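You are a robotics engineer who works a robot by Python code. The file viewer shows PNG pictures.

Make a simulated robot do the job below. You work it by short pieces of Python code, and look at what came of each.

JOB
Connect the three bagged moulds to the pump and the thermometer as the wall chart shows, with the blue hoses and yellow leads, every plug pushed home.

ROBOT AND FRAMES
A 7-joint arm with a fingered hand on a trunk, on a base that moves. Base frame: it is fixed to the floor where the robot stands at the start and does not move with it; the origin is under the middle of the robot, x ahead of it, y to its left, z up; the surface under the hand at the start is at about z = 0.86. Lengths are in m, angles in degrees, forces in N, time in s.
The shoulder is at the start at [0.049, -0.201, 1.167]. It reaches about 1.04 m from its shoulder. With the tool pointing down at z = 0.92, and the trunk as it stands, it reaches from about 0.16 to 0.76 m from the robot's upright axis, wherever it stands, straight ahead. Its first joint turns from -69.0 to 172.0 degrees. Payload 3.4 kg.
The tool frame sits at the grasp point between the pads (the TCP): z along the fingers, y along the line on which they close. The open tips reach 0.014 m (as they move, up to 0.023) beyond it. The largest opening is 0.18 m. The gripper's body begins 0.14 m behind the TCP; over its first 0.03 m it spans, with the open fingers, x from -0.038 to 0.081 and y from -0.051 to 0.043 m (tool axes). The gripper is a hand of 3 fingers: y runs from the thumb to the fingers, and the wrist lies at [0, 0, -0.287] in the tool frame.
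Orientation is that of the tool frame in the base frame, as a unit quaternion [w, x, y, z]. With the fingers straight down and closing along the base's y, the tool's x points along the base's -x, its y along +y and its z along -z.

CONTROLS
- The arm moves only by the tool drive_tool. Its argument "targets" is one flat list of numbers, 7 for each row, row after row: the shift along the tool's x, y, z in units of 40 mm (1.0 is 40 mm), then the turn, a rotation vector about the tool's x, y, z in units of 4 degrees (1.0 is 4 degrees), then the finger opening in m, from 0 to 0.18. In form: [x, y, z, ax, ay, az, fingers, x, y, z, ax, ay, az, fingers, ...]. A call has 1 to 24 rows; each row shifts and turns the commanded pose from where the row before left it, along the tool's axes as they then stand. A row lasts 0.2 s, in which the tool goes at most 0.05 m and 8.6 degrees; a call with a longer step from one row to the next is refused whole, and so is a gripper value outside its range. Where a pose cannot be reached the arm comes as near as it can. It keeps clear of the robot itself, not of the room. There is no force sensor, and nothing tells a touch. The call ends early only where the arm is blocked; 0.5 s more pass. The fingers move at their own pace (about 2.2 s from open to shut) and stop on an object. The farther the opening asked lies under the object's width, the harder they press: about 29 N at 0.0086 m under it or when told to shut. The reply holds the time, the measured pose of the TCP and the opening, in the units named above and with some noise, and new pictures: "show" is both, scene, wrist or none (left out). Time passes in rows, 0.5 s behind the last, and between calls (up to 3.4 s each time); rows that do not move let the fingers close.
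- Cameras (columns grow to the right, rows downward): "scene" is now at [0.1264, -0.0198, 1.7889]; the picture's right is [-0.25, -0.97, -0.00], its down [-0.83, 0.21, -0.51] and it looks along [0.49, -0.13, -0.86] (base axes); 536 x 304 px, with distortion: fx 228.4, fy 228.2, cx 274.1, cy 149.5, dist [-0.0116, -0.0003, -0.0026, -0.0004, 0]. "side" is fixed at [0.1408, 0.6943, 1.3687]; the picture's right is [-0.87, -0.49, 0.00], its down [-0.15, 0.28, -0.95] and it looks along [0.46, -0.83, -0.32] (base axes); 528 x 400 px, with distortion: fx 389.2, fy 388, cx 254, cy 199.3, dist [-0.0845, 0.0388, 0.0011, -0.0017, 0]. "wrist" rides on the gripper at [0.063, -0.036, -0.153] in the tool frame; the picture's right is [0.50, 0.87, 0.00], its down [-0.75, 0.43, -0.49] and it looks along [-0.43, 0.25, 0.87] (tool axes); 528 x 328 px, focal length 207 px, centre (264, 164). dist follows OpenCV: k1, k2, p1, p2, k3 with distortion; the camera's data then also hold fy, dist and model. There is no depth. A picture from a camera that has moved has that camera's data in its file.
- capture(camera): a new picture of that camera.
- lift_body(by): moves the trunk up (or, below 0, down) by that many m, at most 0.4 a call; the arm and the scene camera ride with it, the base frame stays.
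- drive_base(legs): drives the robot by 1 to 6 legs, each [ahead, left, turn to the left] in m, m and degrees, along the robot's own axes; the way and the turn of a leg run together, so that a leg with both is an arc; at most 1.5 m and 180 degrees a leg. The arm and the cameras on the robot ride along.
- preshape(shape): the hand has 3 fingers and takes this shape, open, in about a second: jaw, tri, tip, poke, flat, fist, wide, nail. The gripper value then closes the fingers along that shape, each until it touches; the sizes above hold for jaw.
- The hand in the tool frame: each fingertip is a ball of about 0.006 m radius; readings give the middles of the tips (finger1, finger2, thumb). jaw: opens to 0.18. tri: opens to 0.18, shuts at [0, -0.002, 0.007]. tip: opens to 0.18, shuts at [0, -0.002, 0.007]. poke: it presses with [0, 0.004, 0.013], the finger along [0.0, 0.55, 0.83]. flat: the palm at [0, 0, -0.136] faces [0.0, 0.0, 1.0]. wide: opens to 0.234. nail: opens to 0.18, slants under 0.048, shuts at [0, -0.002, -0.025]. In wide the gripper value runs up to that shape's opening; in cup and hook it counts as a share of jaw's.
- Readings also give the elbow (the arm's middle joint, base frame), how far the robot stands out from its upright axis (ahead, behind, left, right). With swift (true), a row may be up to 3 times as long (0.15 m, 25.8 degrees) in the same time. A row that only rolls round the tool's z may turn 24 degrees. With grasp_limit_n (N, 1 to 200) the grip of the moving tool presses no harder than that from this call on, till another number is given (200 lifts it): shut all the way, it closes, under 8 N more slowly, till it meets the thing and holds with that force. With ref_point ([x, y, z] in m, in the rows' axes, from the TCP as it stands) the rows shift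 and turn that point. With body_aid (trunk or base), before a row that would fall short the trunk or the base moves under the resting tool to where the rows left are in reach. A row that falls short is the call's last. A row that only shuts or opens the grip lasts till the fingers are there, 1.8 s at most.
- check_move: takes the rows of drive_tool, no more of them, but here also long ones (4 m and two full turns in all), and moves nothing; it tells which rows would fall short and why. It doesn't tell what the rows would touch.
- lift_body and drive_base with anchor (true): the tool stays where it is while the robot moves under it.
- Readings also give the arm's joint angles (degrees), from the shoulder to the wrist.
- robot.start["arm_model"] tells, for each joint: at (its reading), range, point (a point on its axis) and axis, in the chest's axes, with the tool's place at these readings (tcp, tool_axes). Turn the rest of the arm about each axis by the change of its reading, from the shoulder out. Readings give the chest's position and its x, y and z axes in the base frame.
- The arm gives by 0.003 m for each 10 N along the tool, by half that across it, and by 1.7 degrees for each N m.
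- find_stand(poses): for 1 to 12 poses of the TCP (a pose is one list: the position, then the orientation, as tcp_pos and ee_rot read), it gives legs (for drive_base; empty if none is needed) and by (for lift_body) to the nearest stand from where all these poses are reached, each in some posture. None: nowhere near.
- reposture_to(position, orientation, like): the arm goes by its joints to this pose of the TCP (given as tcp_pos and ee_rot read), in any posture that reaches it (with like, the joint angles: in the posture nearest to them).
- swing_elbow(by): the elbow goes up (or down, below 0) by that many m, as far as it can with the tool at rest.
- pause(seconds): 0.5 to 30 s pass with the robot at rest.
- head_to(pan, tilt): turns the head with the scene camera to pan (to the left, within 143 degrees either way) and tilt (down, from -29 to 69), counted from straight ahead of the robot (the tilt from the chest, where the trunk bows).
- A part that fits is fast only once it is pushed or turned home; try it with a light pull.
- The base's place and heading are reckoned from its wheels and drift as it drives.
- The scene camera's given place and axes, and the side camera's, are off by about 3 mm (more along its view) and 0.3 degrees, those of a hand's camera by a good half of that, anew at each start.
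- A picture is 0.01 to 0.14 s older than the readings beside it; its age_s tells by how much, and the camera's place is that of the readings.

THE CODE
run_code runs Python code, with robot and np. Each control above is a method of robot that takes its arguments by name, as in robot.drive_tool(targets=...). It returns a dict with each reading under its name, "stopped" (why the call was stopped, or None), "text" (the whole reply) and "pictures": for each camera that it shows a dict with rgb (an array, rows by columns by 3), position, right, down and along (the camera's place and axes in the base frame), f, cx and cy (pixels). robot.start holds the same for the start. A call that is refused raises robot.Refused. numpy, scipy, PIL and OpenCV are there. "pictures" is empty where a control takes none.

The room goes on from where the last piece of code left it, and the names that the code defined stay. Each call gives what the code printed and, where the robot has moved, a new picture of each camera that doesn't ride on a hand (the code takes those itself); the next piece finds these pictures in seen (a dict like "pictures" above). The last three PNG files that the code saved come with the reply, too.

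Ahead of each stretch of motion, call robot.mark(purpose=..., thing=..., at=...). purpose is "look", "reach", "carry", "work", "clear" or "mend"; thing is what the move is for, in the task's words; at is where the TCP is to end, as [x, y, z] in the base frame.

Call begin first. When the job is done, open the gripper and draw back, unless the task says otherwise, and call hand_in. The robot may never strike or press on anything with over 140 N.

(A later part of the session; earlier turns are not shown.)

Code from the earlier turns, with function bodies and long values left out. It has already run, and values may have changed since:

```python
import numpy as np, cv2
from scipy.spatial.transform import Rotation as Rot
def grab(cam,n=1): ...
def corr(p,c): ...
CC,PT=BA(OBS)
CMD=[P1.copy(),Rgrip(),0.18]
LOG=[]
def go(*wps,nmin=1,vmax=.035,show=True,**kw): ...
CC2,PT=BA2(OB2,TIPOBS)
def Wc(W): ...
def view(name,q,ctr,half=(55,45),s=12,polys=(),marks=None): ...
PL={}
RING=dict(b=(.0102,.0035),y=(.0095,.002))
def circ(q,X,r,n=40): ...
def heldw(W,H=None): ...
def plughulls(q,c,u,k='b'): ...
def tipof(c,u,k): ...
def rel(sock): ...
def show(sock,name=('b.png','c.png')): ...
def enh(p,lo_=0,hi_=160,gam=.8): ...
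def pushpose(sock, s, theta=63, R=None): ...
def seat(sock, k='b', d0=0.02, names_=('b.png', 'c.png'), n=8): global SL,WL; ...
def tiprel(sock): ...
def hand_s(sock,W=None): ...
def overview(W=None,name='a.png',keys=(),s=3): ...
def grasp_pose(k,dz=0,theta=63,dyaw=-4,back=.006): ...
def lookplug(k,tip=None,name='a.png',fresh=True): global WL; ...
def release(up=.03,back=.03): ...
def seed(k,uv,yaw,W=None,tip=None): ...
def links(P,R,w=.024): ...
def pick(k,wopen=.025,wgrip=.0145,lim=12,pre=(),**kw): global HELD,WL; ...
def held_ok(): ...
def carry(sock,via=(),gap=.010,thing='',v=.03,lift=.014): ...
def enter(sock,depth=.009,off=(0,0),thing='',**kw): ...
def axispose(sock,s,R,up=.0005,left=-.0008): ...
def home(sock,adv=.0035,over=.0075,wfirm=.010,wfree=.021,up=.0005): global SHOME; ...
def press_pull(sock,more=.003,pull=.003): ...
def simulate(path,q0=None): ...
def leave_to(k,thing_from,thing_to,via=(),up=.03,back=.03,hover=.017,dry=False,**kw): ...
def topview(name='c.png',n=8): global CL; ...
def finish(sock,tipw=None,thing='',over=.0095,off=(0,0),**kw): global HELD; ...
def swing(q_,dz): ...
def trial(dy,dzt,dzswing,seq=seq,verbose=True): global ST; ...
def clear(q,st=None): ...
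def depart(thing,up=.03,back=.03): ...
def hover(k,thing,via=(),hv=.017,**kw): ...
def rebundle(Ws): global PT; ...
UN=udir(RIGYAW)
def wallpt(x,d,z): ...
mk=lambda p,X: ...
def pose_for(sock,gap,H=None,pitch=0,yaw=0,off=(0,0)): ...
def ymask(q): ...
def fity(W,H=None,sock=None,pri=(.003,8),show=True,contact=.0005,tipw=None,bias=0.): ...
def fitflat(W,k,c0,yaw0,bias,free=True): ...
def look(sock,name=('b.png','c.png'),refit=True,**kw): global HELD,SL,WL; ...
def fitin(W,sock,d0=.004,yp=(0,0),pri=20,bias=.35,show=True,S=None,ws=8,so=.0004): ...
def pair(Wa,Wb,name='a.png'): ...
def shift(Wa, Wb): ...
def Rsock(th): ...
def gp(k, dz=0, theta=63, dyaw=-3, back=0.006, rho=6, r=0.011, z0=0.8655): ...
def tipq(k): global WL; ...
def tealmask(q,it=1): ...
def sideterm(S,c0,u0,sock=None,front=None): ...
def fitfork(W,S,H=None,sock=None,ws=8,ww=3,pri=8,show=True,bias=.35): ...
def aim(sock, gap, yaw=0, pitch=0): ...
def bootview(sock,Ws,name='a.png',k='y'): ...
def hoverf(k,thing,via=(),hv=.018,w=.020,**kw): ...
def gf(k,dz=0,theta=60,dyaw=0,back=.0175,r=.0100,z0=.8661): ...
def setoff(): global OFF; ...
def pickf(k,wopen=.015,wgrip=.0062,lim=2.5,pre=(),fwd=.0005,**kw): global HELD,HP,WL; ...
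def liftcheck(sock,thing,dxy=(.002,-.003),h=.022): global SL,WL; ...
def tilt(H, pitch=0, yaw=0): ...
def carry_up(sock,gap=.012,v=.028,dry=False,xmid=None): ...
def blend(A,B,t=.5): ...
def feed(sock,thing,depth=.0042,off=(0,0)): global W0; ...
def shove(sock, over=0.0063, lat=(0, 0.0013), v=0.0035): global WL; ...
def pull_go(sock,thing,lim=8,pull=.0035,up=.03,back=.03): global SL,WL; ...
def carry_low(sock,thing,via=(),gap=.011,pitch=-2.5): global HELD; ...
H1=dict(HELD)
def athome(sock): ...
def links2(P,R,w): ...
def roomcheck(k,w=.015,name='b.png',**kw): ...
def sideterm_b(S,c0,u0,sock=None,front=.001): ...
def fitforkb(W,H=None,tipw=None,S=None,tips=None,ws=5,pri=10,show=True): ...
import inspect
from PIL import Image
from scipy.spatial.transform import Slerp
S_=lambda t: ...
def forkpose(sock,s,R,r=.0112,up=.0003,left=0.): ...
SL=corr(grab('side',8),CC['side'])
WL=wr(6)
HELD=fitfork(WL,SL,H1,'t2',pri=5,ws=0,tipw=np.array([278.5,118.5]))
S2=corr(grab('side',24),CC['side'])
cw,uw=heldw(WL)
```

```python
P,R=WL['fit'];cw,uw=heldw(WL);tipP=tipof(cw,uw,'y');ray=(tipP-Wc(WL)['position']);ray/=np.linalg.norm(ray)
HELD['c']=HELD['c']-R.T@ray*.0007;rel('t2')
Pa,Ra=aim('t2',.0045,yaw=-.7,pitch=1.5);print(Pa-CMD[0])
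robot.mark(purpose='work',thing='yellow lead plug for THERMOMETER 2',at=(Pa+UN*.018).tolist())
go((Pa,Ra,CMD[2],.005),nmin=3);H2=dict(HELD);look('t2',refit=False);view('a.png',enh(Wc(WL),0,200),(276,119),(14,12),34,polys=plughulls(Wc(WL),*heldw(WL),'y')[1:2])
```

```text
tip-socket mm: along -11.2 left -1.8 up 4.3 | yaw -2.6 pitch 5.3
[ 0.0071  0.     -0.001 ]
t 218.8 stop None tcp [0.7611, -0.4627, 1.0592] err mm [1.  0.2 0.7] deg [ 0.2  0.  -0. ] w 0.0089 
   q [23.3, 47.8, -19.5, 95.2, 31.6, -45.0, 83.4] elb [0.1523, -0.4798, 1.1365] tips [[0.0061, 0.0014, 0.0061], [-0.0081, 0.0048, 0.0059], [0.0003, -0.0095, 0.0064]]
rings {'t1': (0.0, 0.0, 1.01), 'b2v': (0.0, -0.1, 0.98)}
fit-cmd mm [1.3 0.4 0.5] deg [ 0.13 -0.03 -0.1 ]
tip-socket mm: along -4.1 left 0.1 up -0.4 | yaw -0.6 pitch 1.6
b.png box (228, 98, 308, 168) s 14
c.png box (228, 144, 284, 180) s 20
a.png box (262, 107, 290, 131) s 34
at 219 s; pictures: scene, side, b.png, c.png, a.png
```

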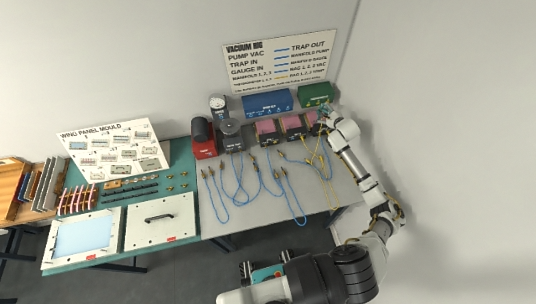

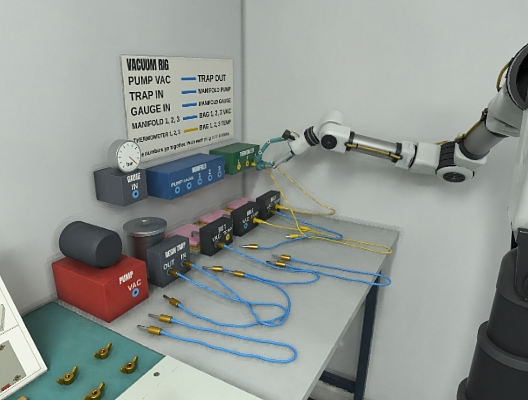

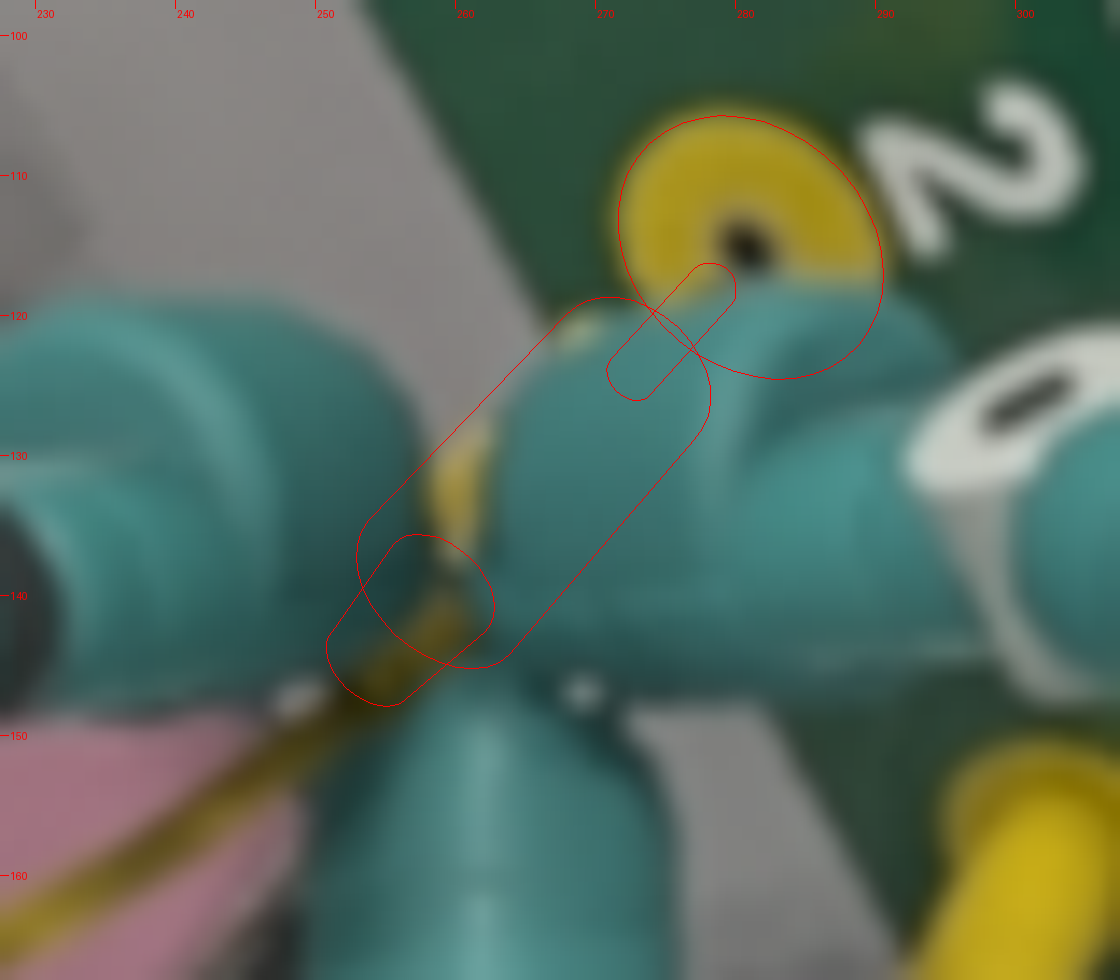

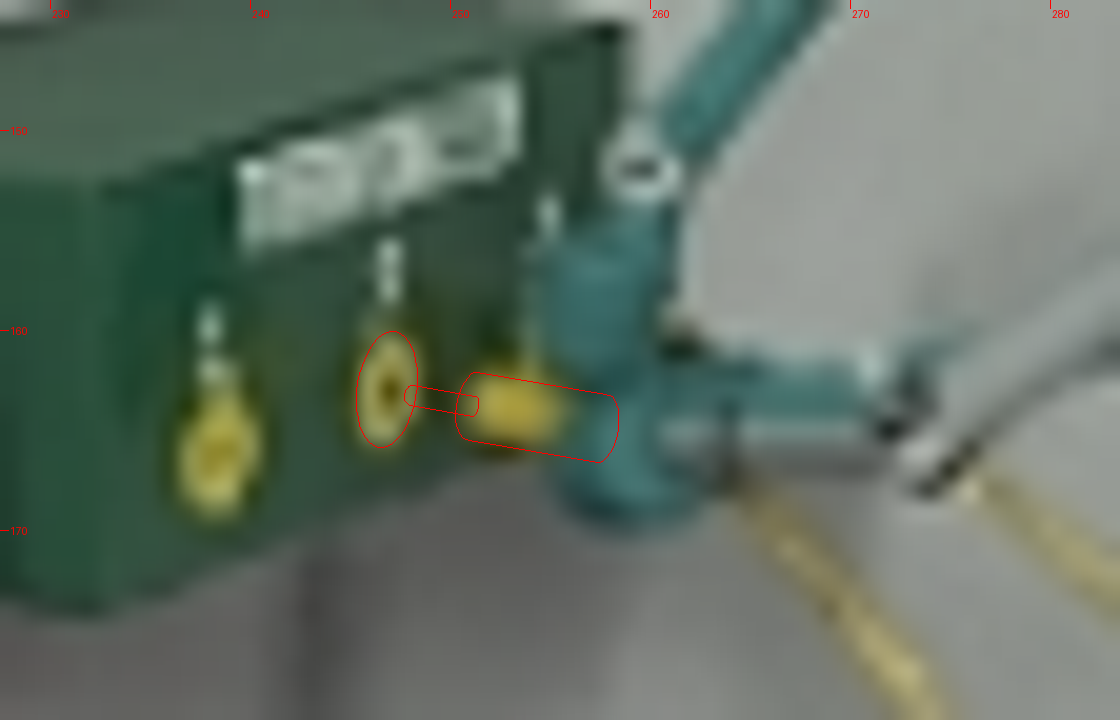

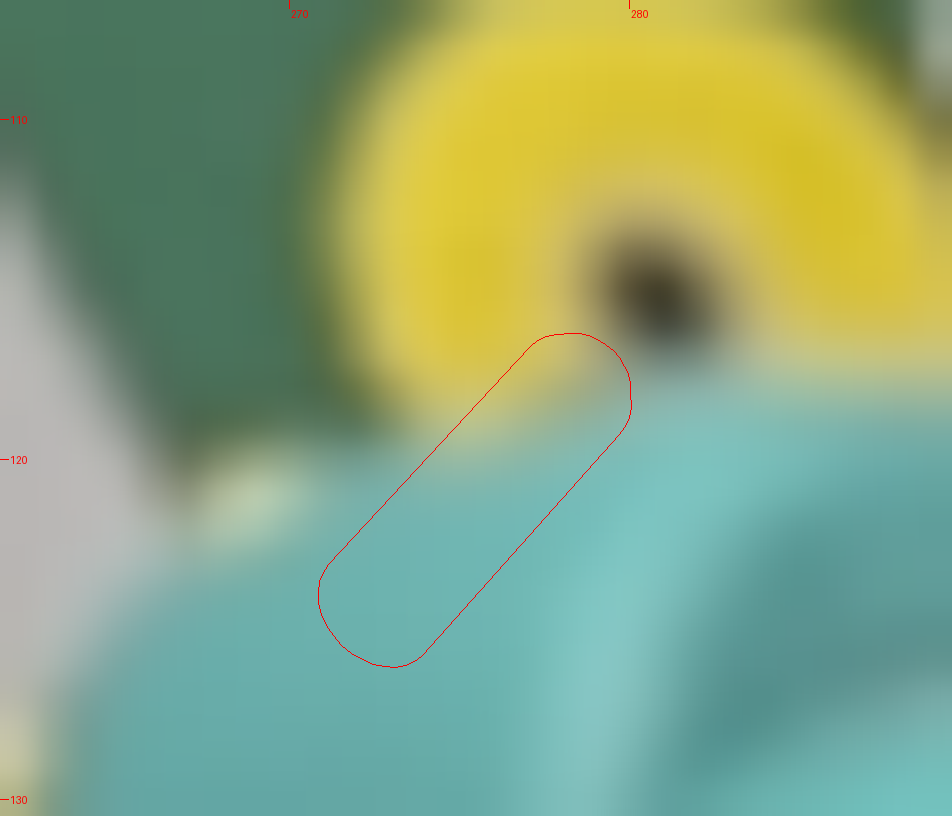

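```python
Hn=fitfork(WL,SL,H2,'t2',pri=3);Hs=HELD;HELD=Hn;rel('t2');HELD=fitfork(WL,SL,H2,'t2',pri=3,ws=0);rel('t2');HELD=Hn
M=Image.new('RGB',(1500,900))
for i,W in enumerate([LOG[-2],LOG[-1]]):
    q=Wc(W);im=view('t.png',enh(q,0,200),(264,135),(25,30),15,polys=plughulls(q,*heldw(W,[H2,Hn][i]),'y'));M.paste(im,(750*i,0));print(W['st']['clock'])
M.save('a.png')
S2=corr(grab('side',24),CC['side']);cw,uw=heldw(WL)
view('b.png',enh(S2,30,170),(251,163),(12,9),44,polys=plughulls(S2,cw,uw,'y')[:2]+[circ(S2,PT['t2'],RING['y'][0])])
```

```text
dx [-1.1  0.   0.4] [-2.1  2.2] tip sd [0.67 1.03 0.82] tool c [ 4.7  2.4 21.6] [0.45  0.353 0.82 ] tips along [-12.5 -17.8 -18.7] dist [ 9.4 10.   6.7]
tip-socket mm: along -5.4 left -1.5 up 1.7 | yaw -2.8 pitch 3.8
dx [ 0.9 -0.2  0.3] [-1.7  0.9] tip sd [1.43 1.2  2.21] tool c [ 5.1  2.9 23.5] [0.438 0.338 0.833] tips along [-14.6 -19.8 -20.6] dist [9.7 9.8 6.9]
tip-socket mm: along -3.4 left -1.4 up 0.6 | yaw -2.4 pitch 2.5
t.png box (239, 105, 289, 165) s 15
217.9
t.png box (239, 105, 289, 165) s 15
218.8
b.png box (239, 154, 263, 172) s 44
at 219 s; pictures: t.png, a.png, b.png
```

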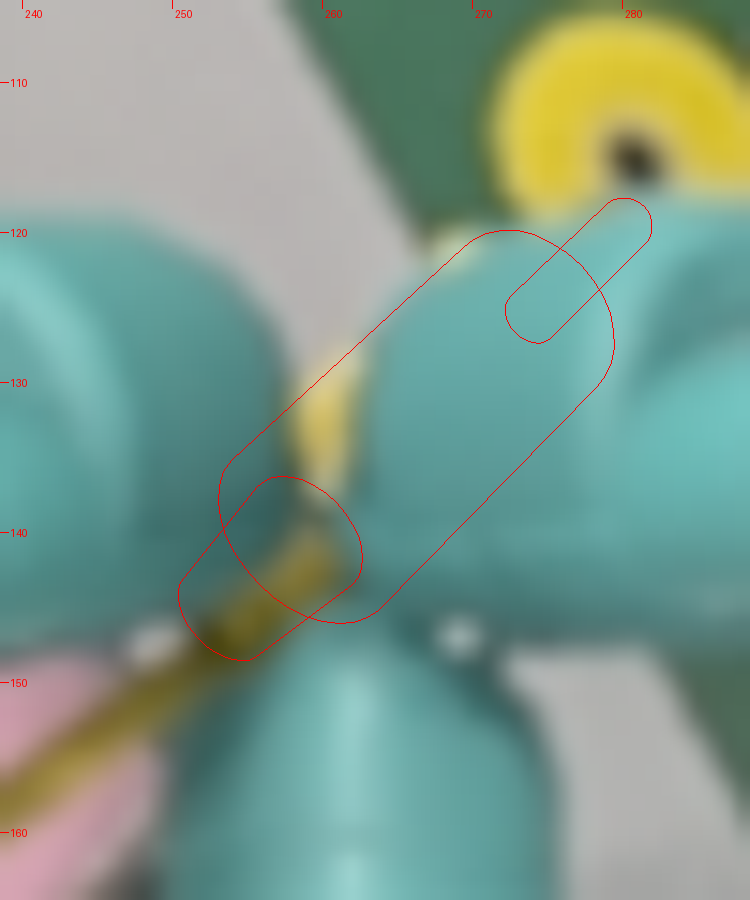

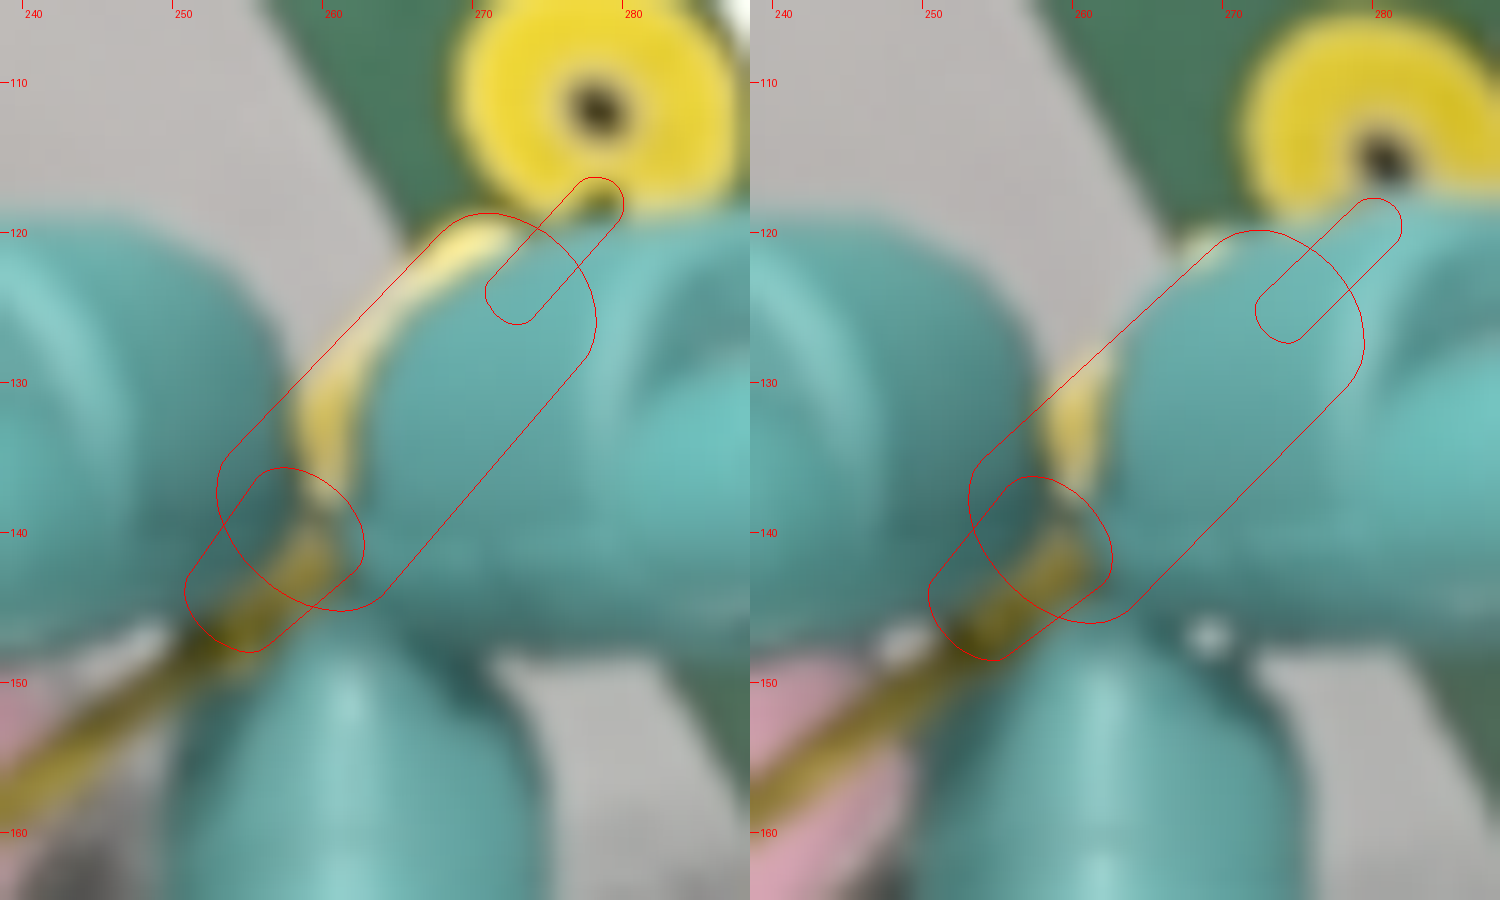

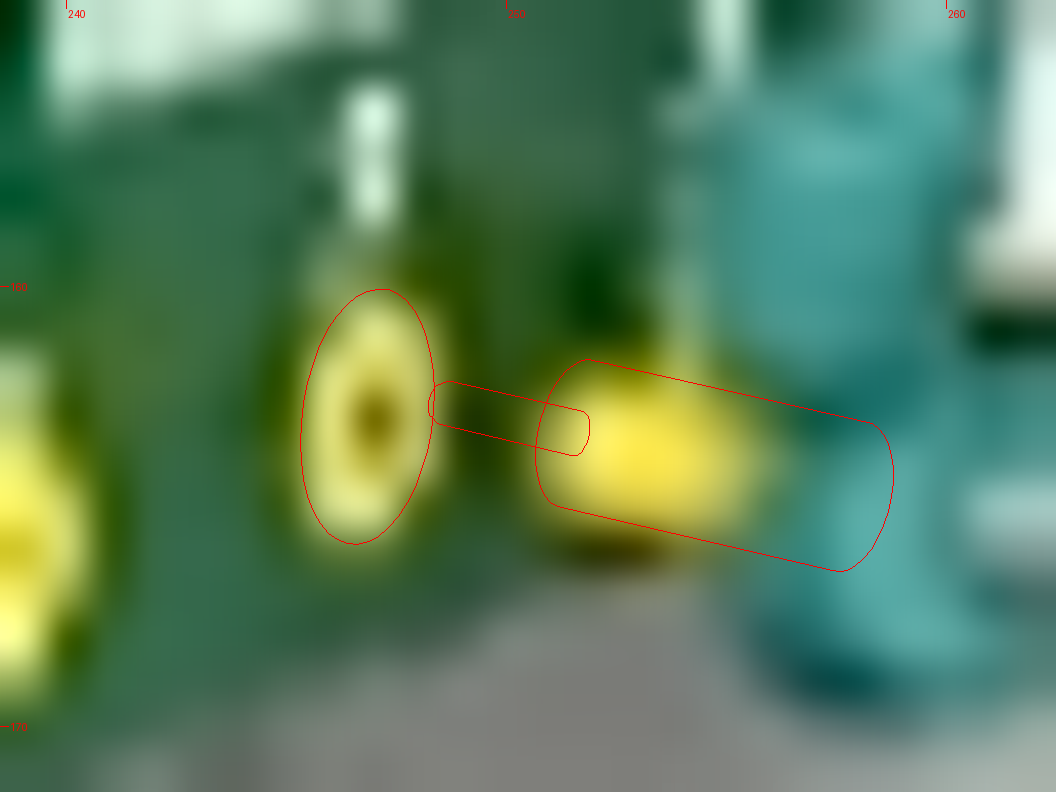

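```python
Hw=fitfork(WL,SL,H2,'t2',pri=3,ws=0,show=False)
def mixH(*a):
    c=sum(w*H['c'] for w,H in a);u=sum(w*H['u'] for w,H in a);return dict(c=c,u=u/np.linalg.norm(u),k=a[0][1]['k'])
HELD=mixH((.45,Hw),(.15,Hn),(.4,H2));rel('t2')
feed('t2','yellow lead plug for THERMOMETER 2')
```

```text
tip-socket mm: along -4.0 left -0.8 up 0.4 | yaw -1.7 pitch 2.4
t 220.0 stop None tcp [0.7687, -0.4617, 1.0595] err mm [0.4 0.6 1.3] deg [ 0.  0. -0.] w 0.0084 
   q [24.9, 47.1, -20.4, 93.5, 32.0, -44.9, 82.6] elb [0.1596, -0.4767, 1.1368] tips [[0.0061, 0.0014, 0.0061], [-0.0081, 0.0048, 0.0059], [0.0003, -0.0095, 0.0064]]
rings {'t1': (0.0, 0.1, 1.02), 'b2v': (0.0, -0.1, 0.99)}
fit-cmd mm [ 0.9 -0.4  0.9] deg [ 0.08 -0.01 -0.02]
tip-socket mm: along 3.9 left -0.7 up 0.3 | yaw -1.7 pitch 2.3
b.png box (228, 98, 308, 168) s 14
c.png box (228, 144, 284, 180) s 20
tips (along,left,up) mm
 [[-37.1   1.    8.4]
 [-42.4  -9.2  -0.6]
 [-42.5   7.4  -0.7]]
at 220 s; pictures: scene, side, b.png, c.png, a.png
```

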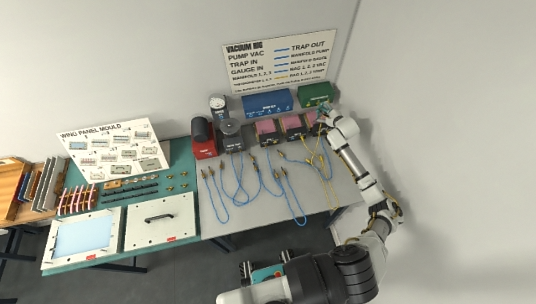

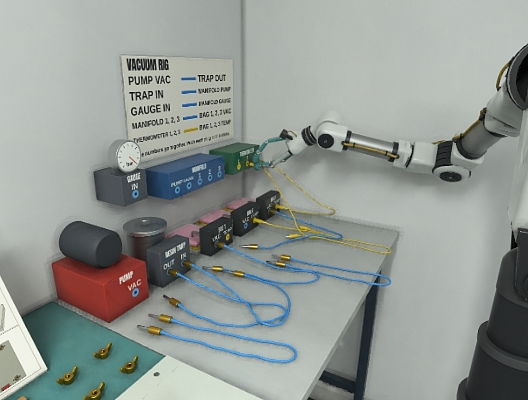

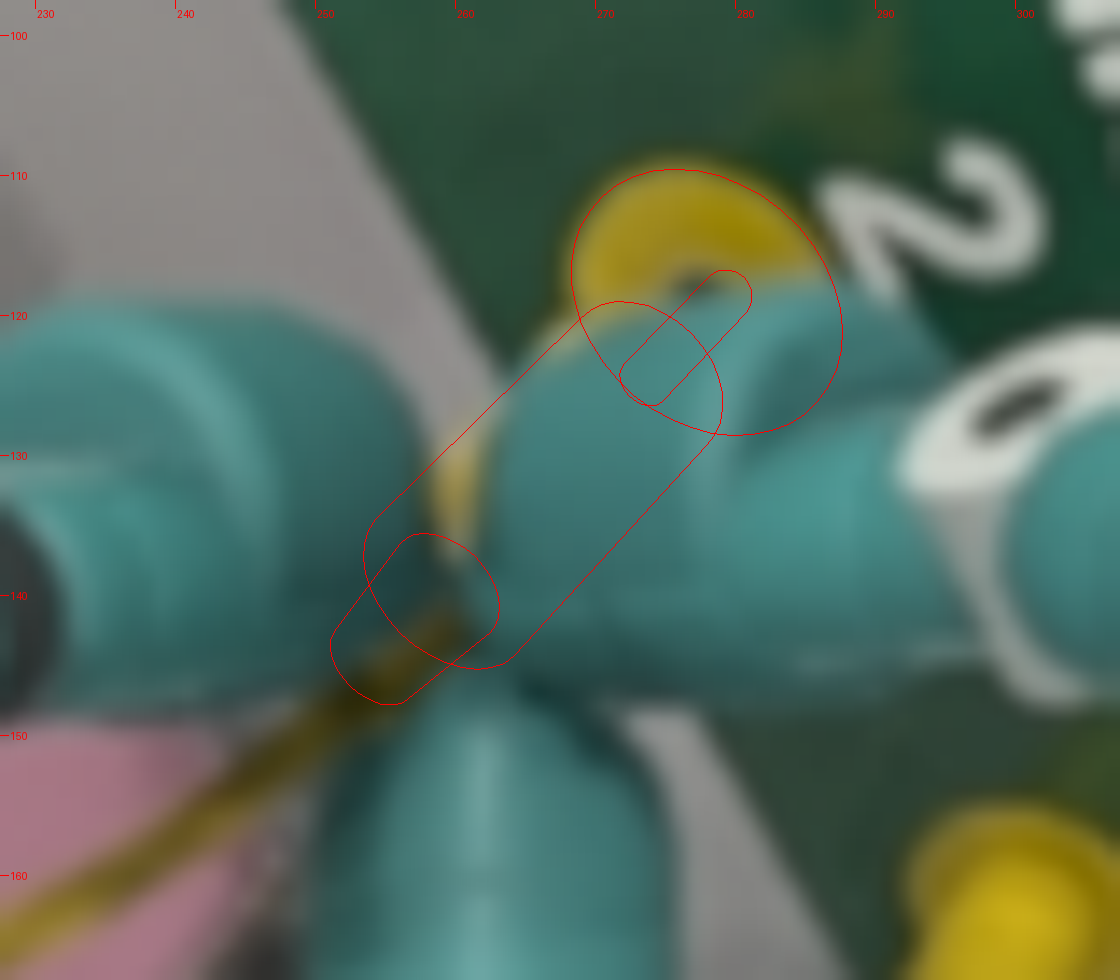

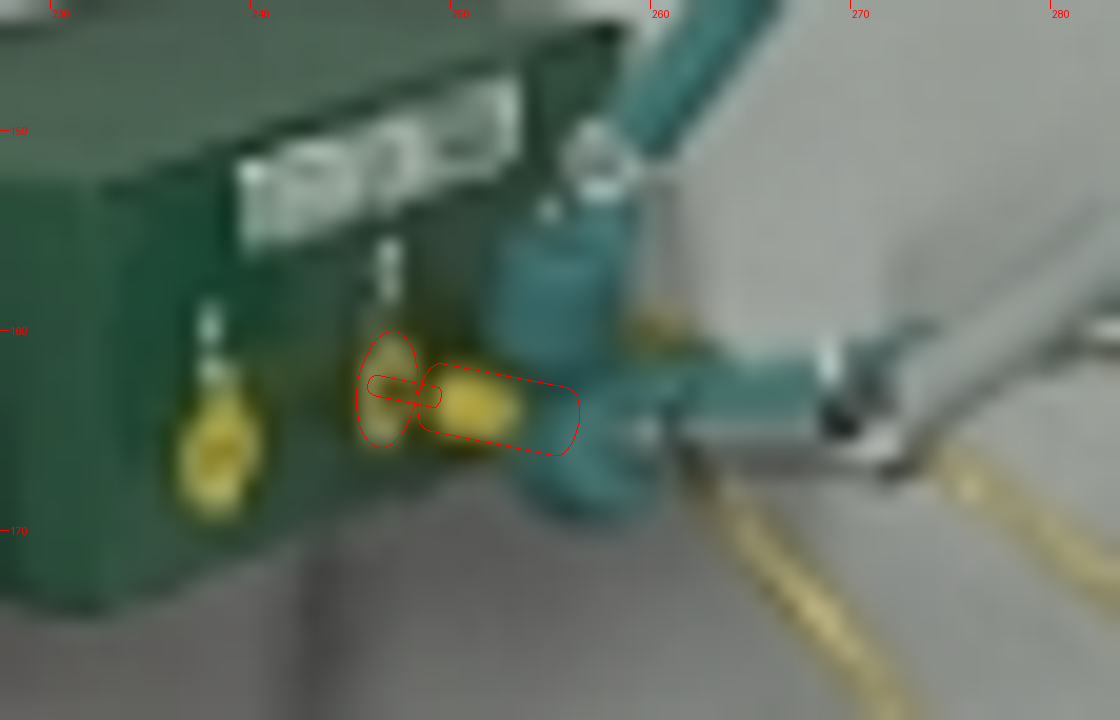

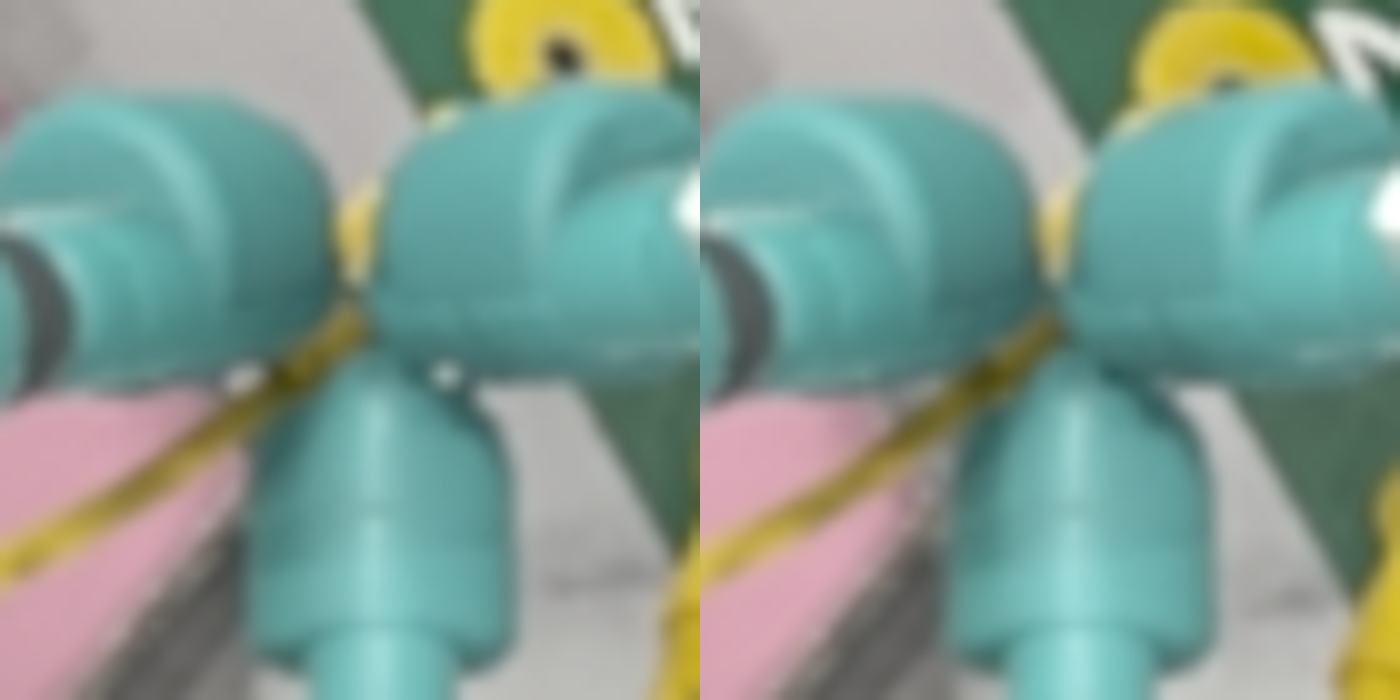

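```python
shove('t2',lat=(0,.0008))
if athome('t2'): b=pull_go('t2','yellow lead plug for THERMOMETER 2',pull=.005)
```

```text
t 222.0 stop None tcp [0.7836, -0.4625, 1.0615] err mm [-5.9 -0.4  2.6] deg [ 0.   0.3 -0.2] w 0.0085 
   q [28.7, 45.5, -22.1, 89.8, 32.9, -45.3, 80.7] elb [0.1786, -0.4666, 1.1398] tips [[0.0045, 0.0027, 0.0054], [-0.0075, 0.0037, 0.0053], [0.0003, -0.0095, 0.0064]]
rings {'t1': (-0.0, -0.0, 1.01)}
fit-cmd mm [-5.7 -0.4  3. ] deg [ 0.1   0.3  -0.12]
tips (along,left,up) mm
 [[-23.5  -0.4  11. ]
 [-28.4  -7.4   2.5]
 [-27.9   7.9   2.2]]
advance 21.2, arm gives 5.7
t.png box (231, 118, 281, 168) s 14
pull: hand moved -2.8, arm gives 2.2
depth 14.5 yaw -0.0 pitch -0.0 off [ 0.5 -0.1] sd [0.7 0.4 0.5] rms 0.086
b.png box (227, 96, 307, 166) s 14
c.png box (232, 146, 288, 182) s 20
t.png box (234, 116, 284, 166) s 14
t.png box (235, 115, 285, 165) s 14
at 224 s; pictures: scene, side, c.png, t.png, a.png
```

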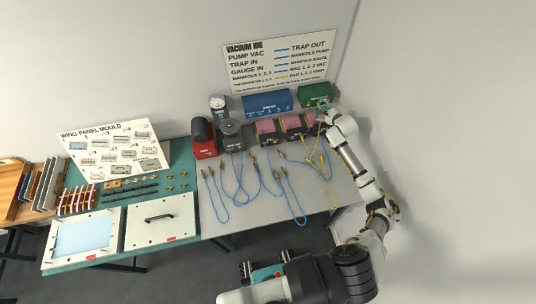

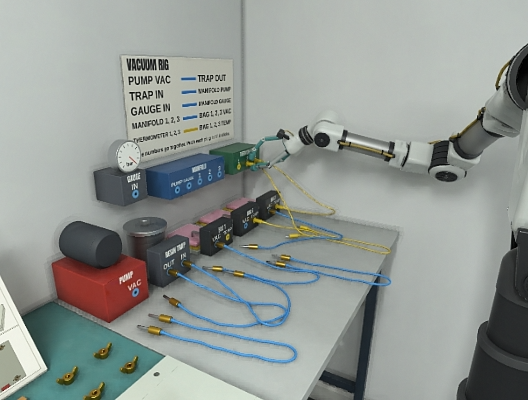

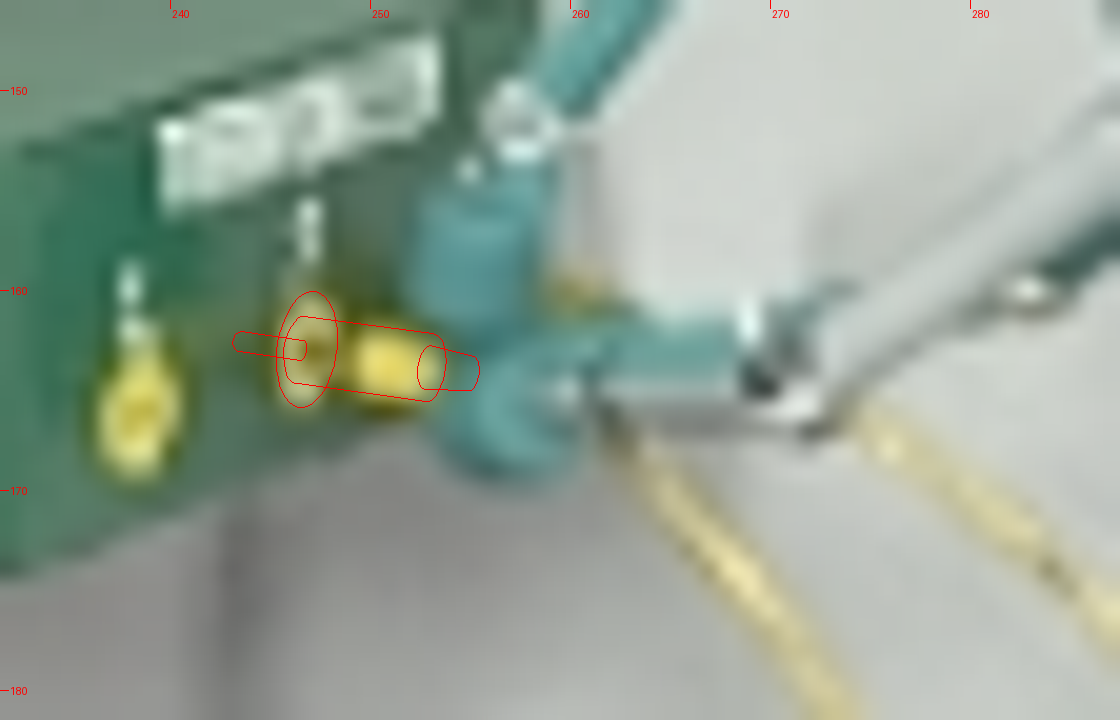

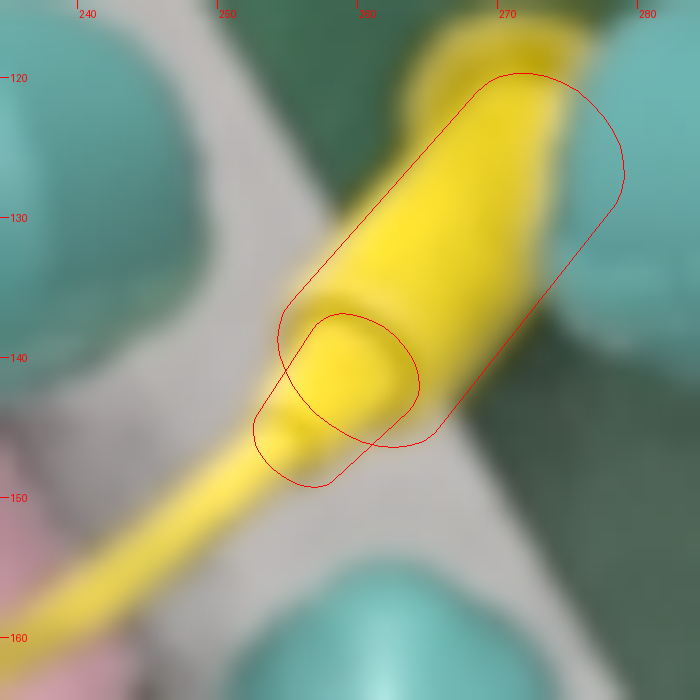

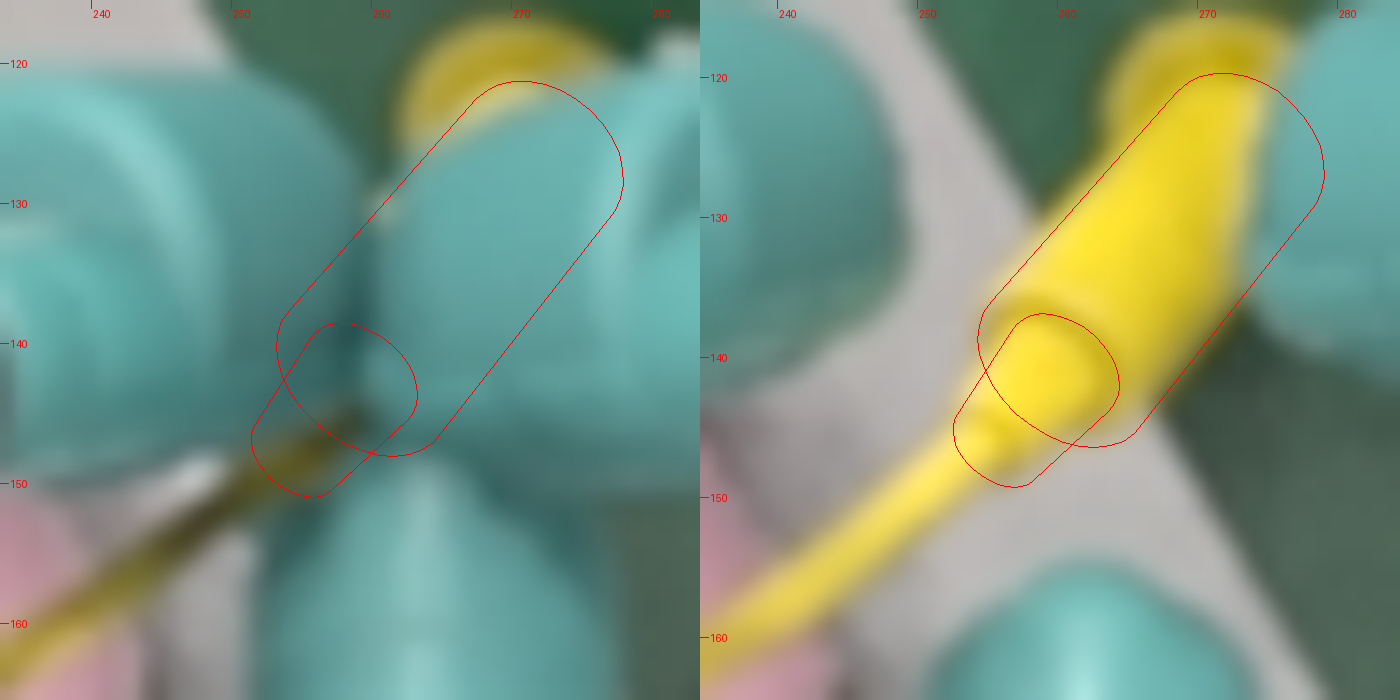

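```python
topview('c.png');overview(name='a.png',keys=['H1','F0']);SL=corr(grab('side',8),CC['side'])
view('b.png',SL,(300,215),(110,75),7)
```

```text
a.png box (0, 0, 528, 328) s 3
b.png box (190, 140, 410, 290) s 7
at 224 s; pictures: c.png, a.png, b.png
```

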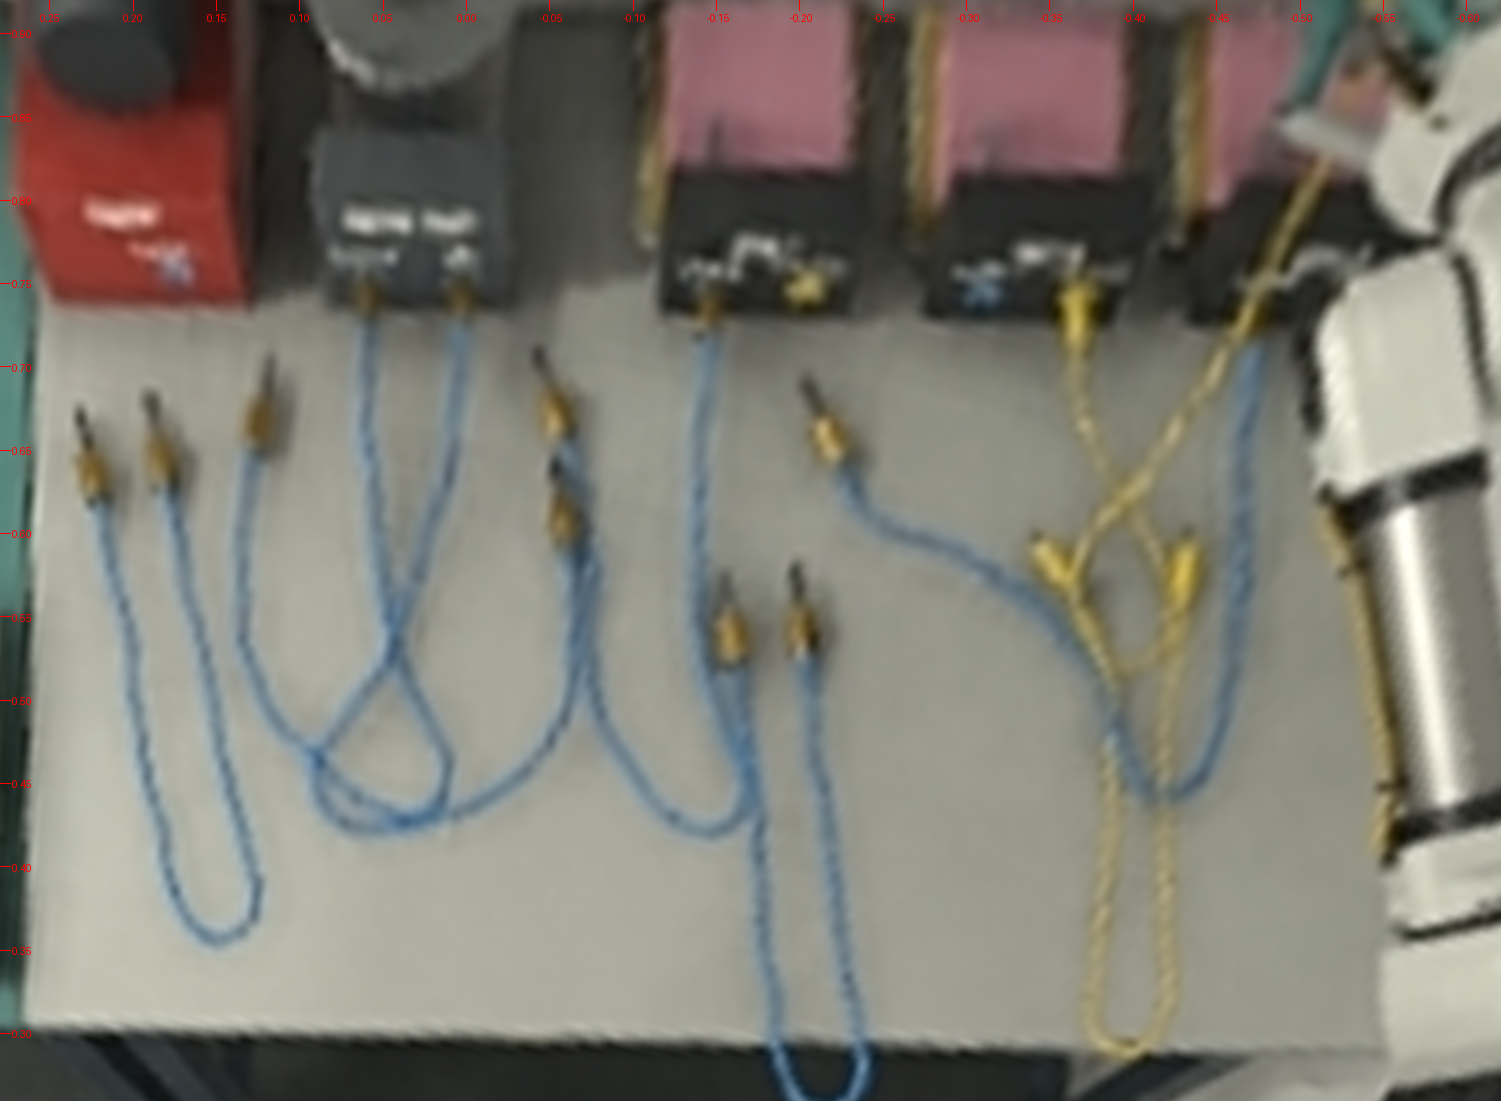

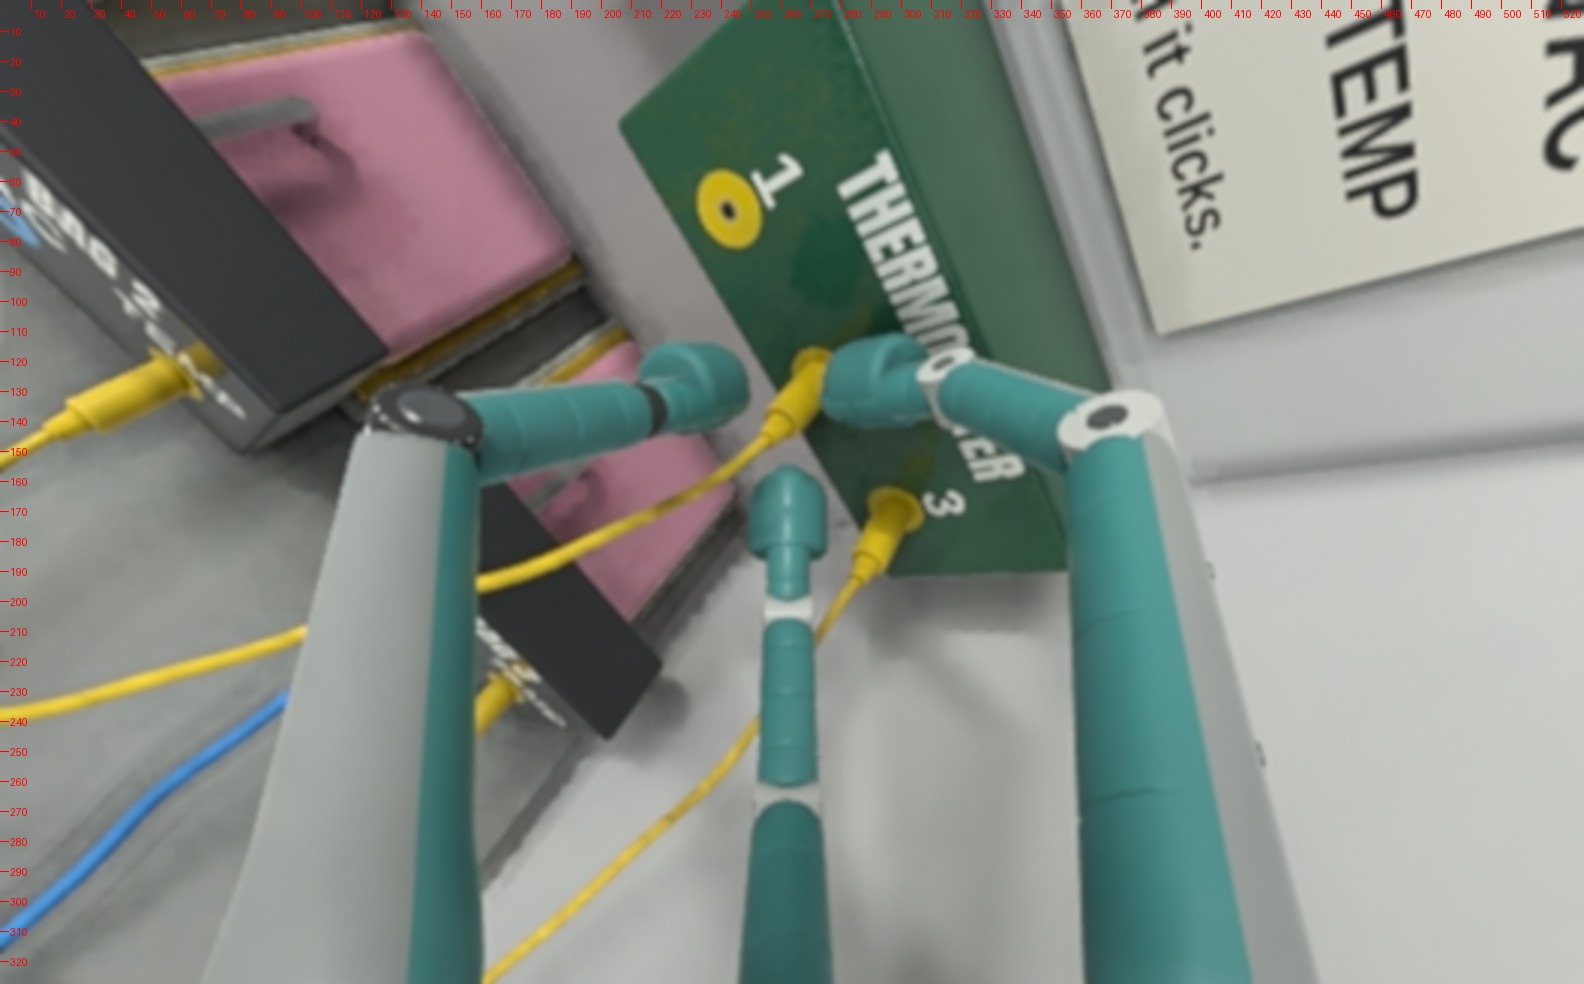

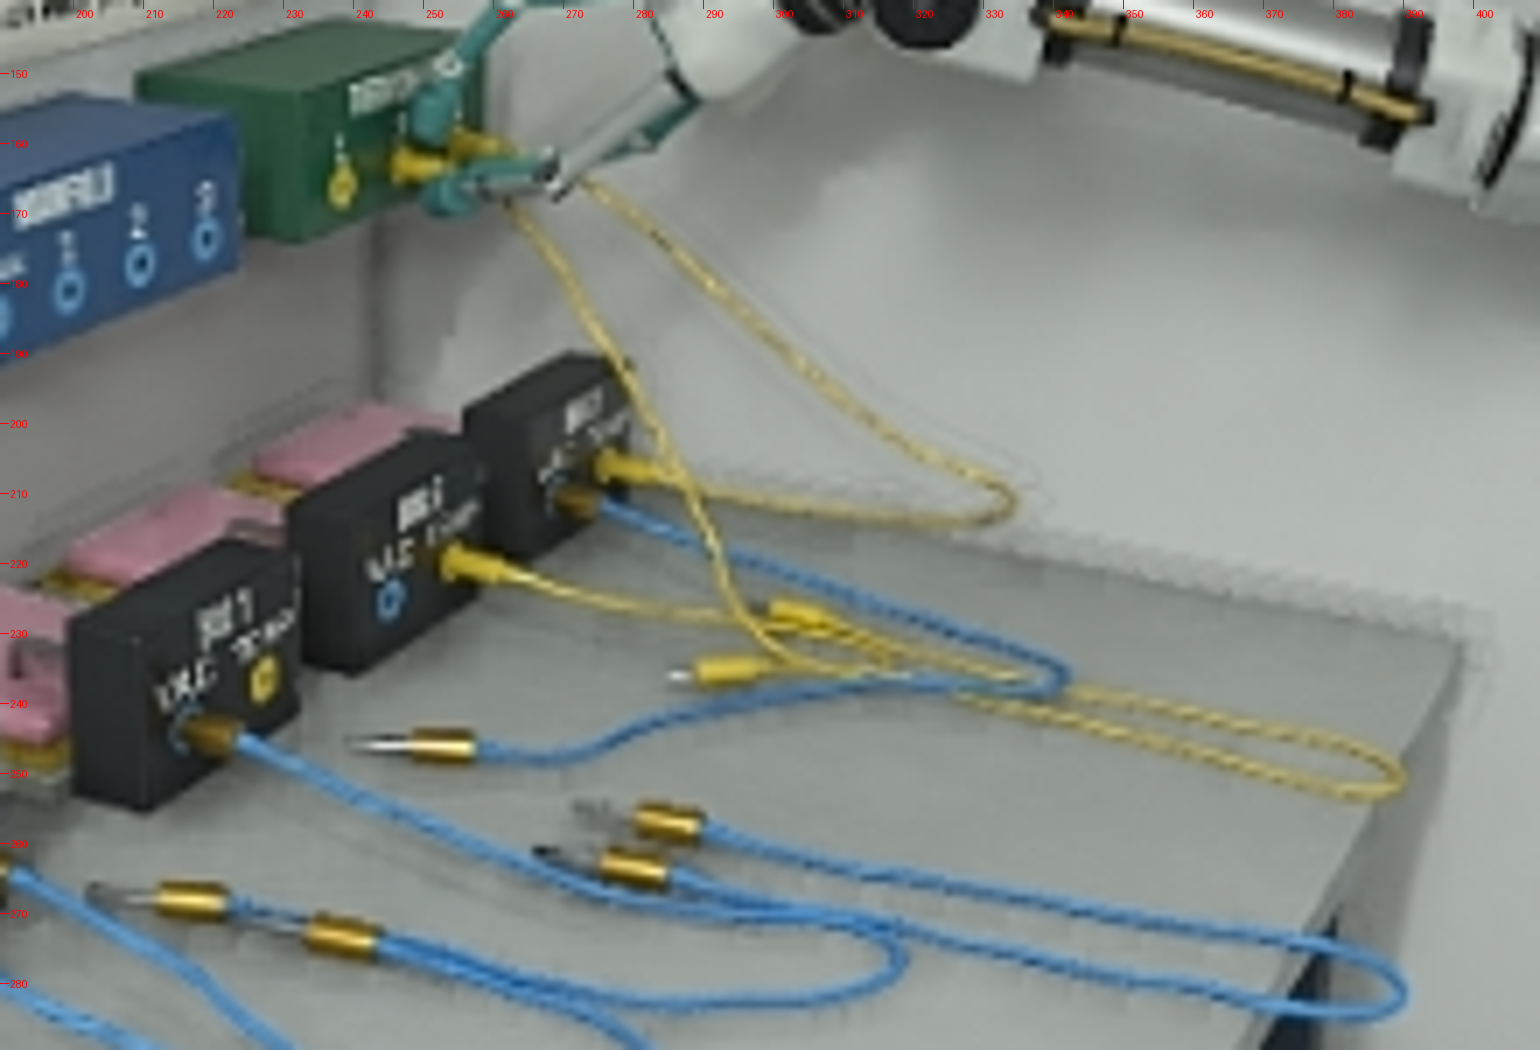

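```python
PL['F0']=(np.array([.654,-.217,.8671]),21.)
Pg,Rg=grasp_pose('F0',dz=.017)
sl=Slerp([0,1],Rot.from_matrix([CMD[1],Rg]));S_=lambda t:sl([t]).as_matrix()[0]
hover('F0','blue hose plug for MANIFOLD 3',via=b+[(np.array([.715,-.385,1.085]),S_(.25),.026),(np.array([.67,-.28,1.02]),S_(.65),.026)])
overview(name='b.png',keys=['F0'])
```

```text
predicted {'low': 0.084, 'ymin': -0.466, 'elbow': array([ 0.05, -0.4 ,  1.03]), 'q': array([  0.,  32., -25., 104.,   6., -28.,  85.])} min y -0.563 max j7 90.0
t 228.0 stop None tcp [0.6468, -0.2197, 0.8938] err mm [1.1 0.9 2.1] deg [0.3 0.1 0.2] w 0.0263 
   q [0.3, 31.5, -24.8, 103.5, 7.8, -28.4, 83.2] elb [0.0499, -0.3897, 1.0353] tips [[0.0172, 0.0095, 0.0071], [-0.0169, 0.0102, 0.0084], [0.0001, -0.0197, 0.0073]]
F0 (array([ 0.6545, -0.2183,  0.8671]), np.float64(22.61423760219599)) moved mm [ 0.5 -1.3  0. ]
a.png box (194, 99, 304, 183) s 11
b.png box (0, 0, 528, 328) s 3
at 228 s; pictures: scene, side, a.png, b.png
```

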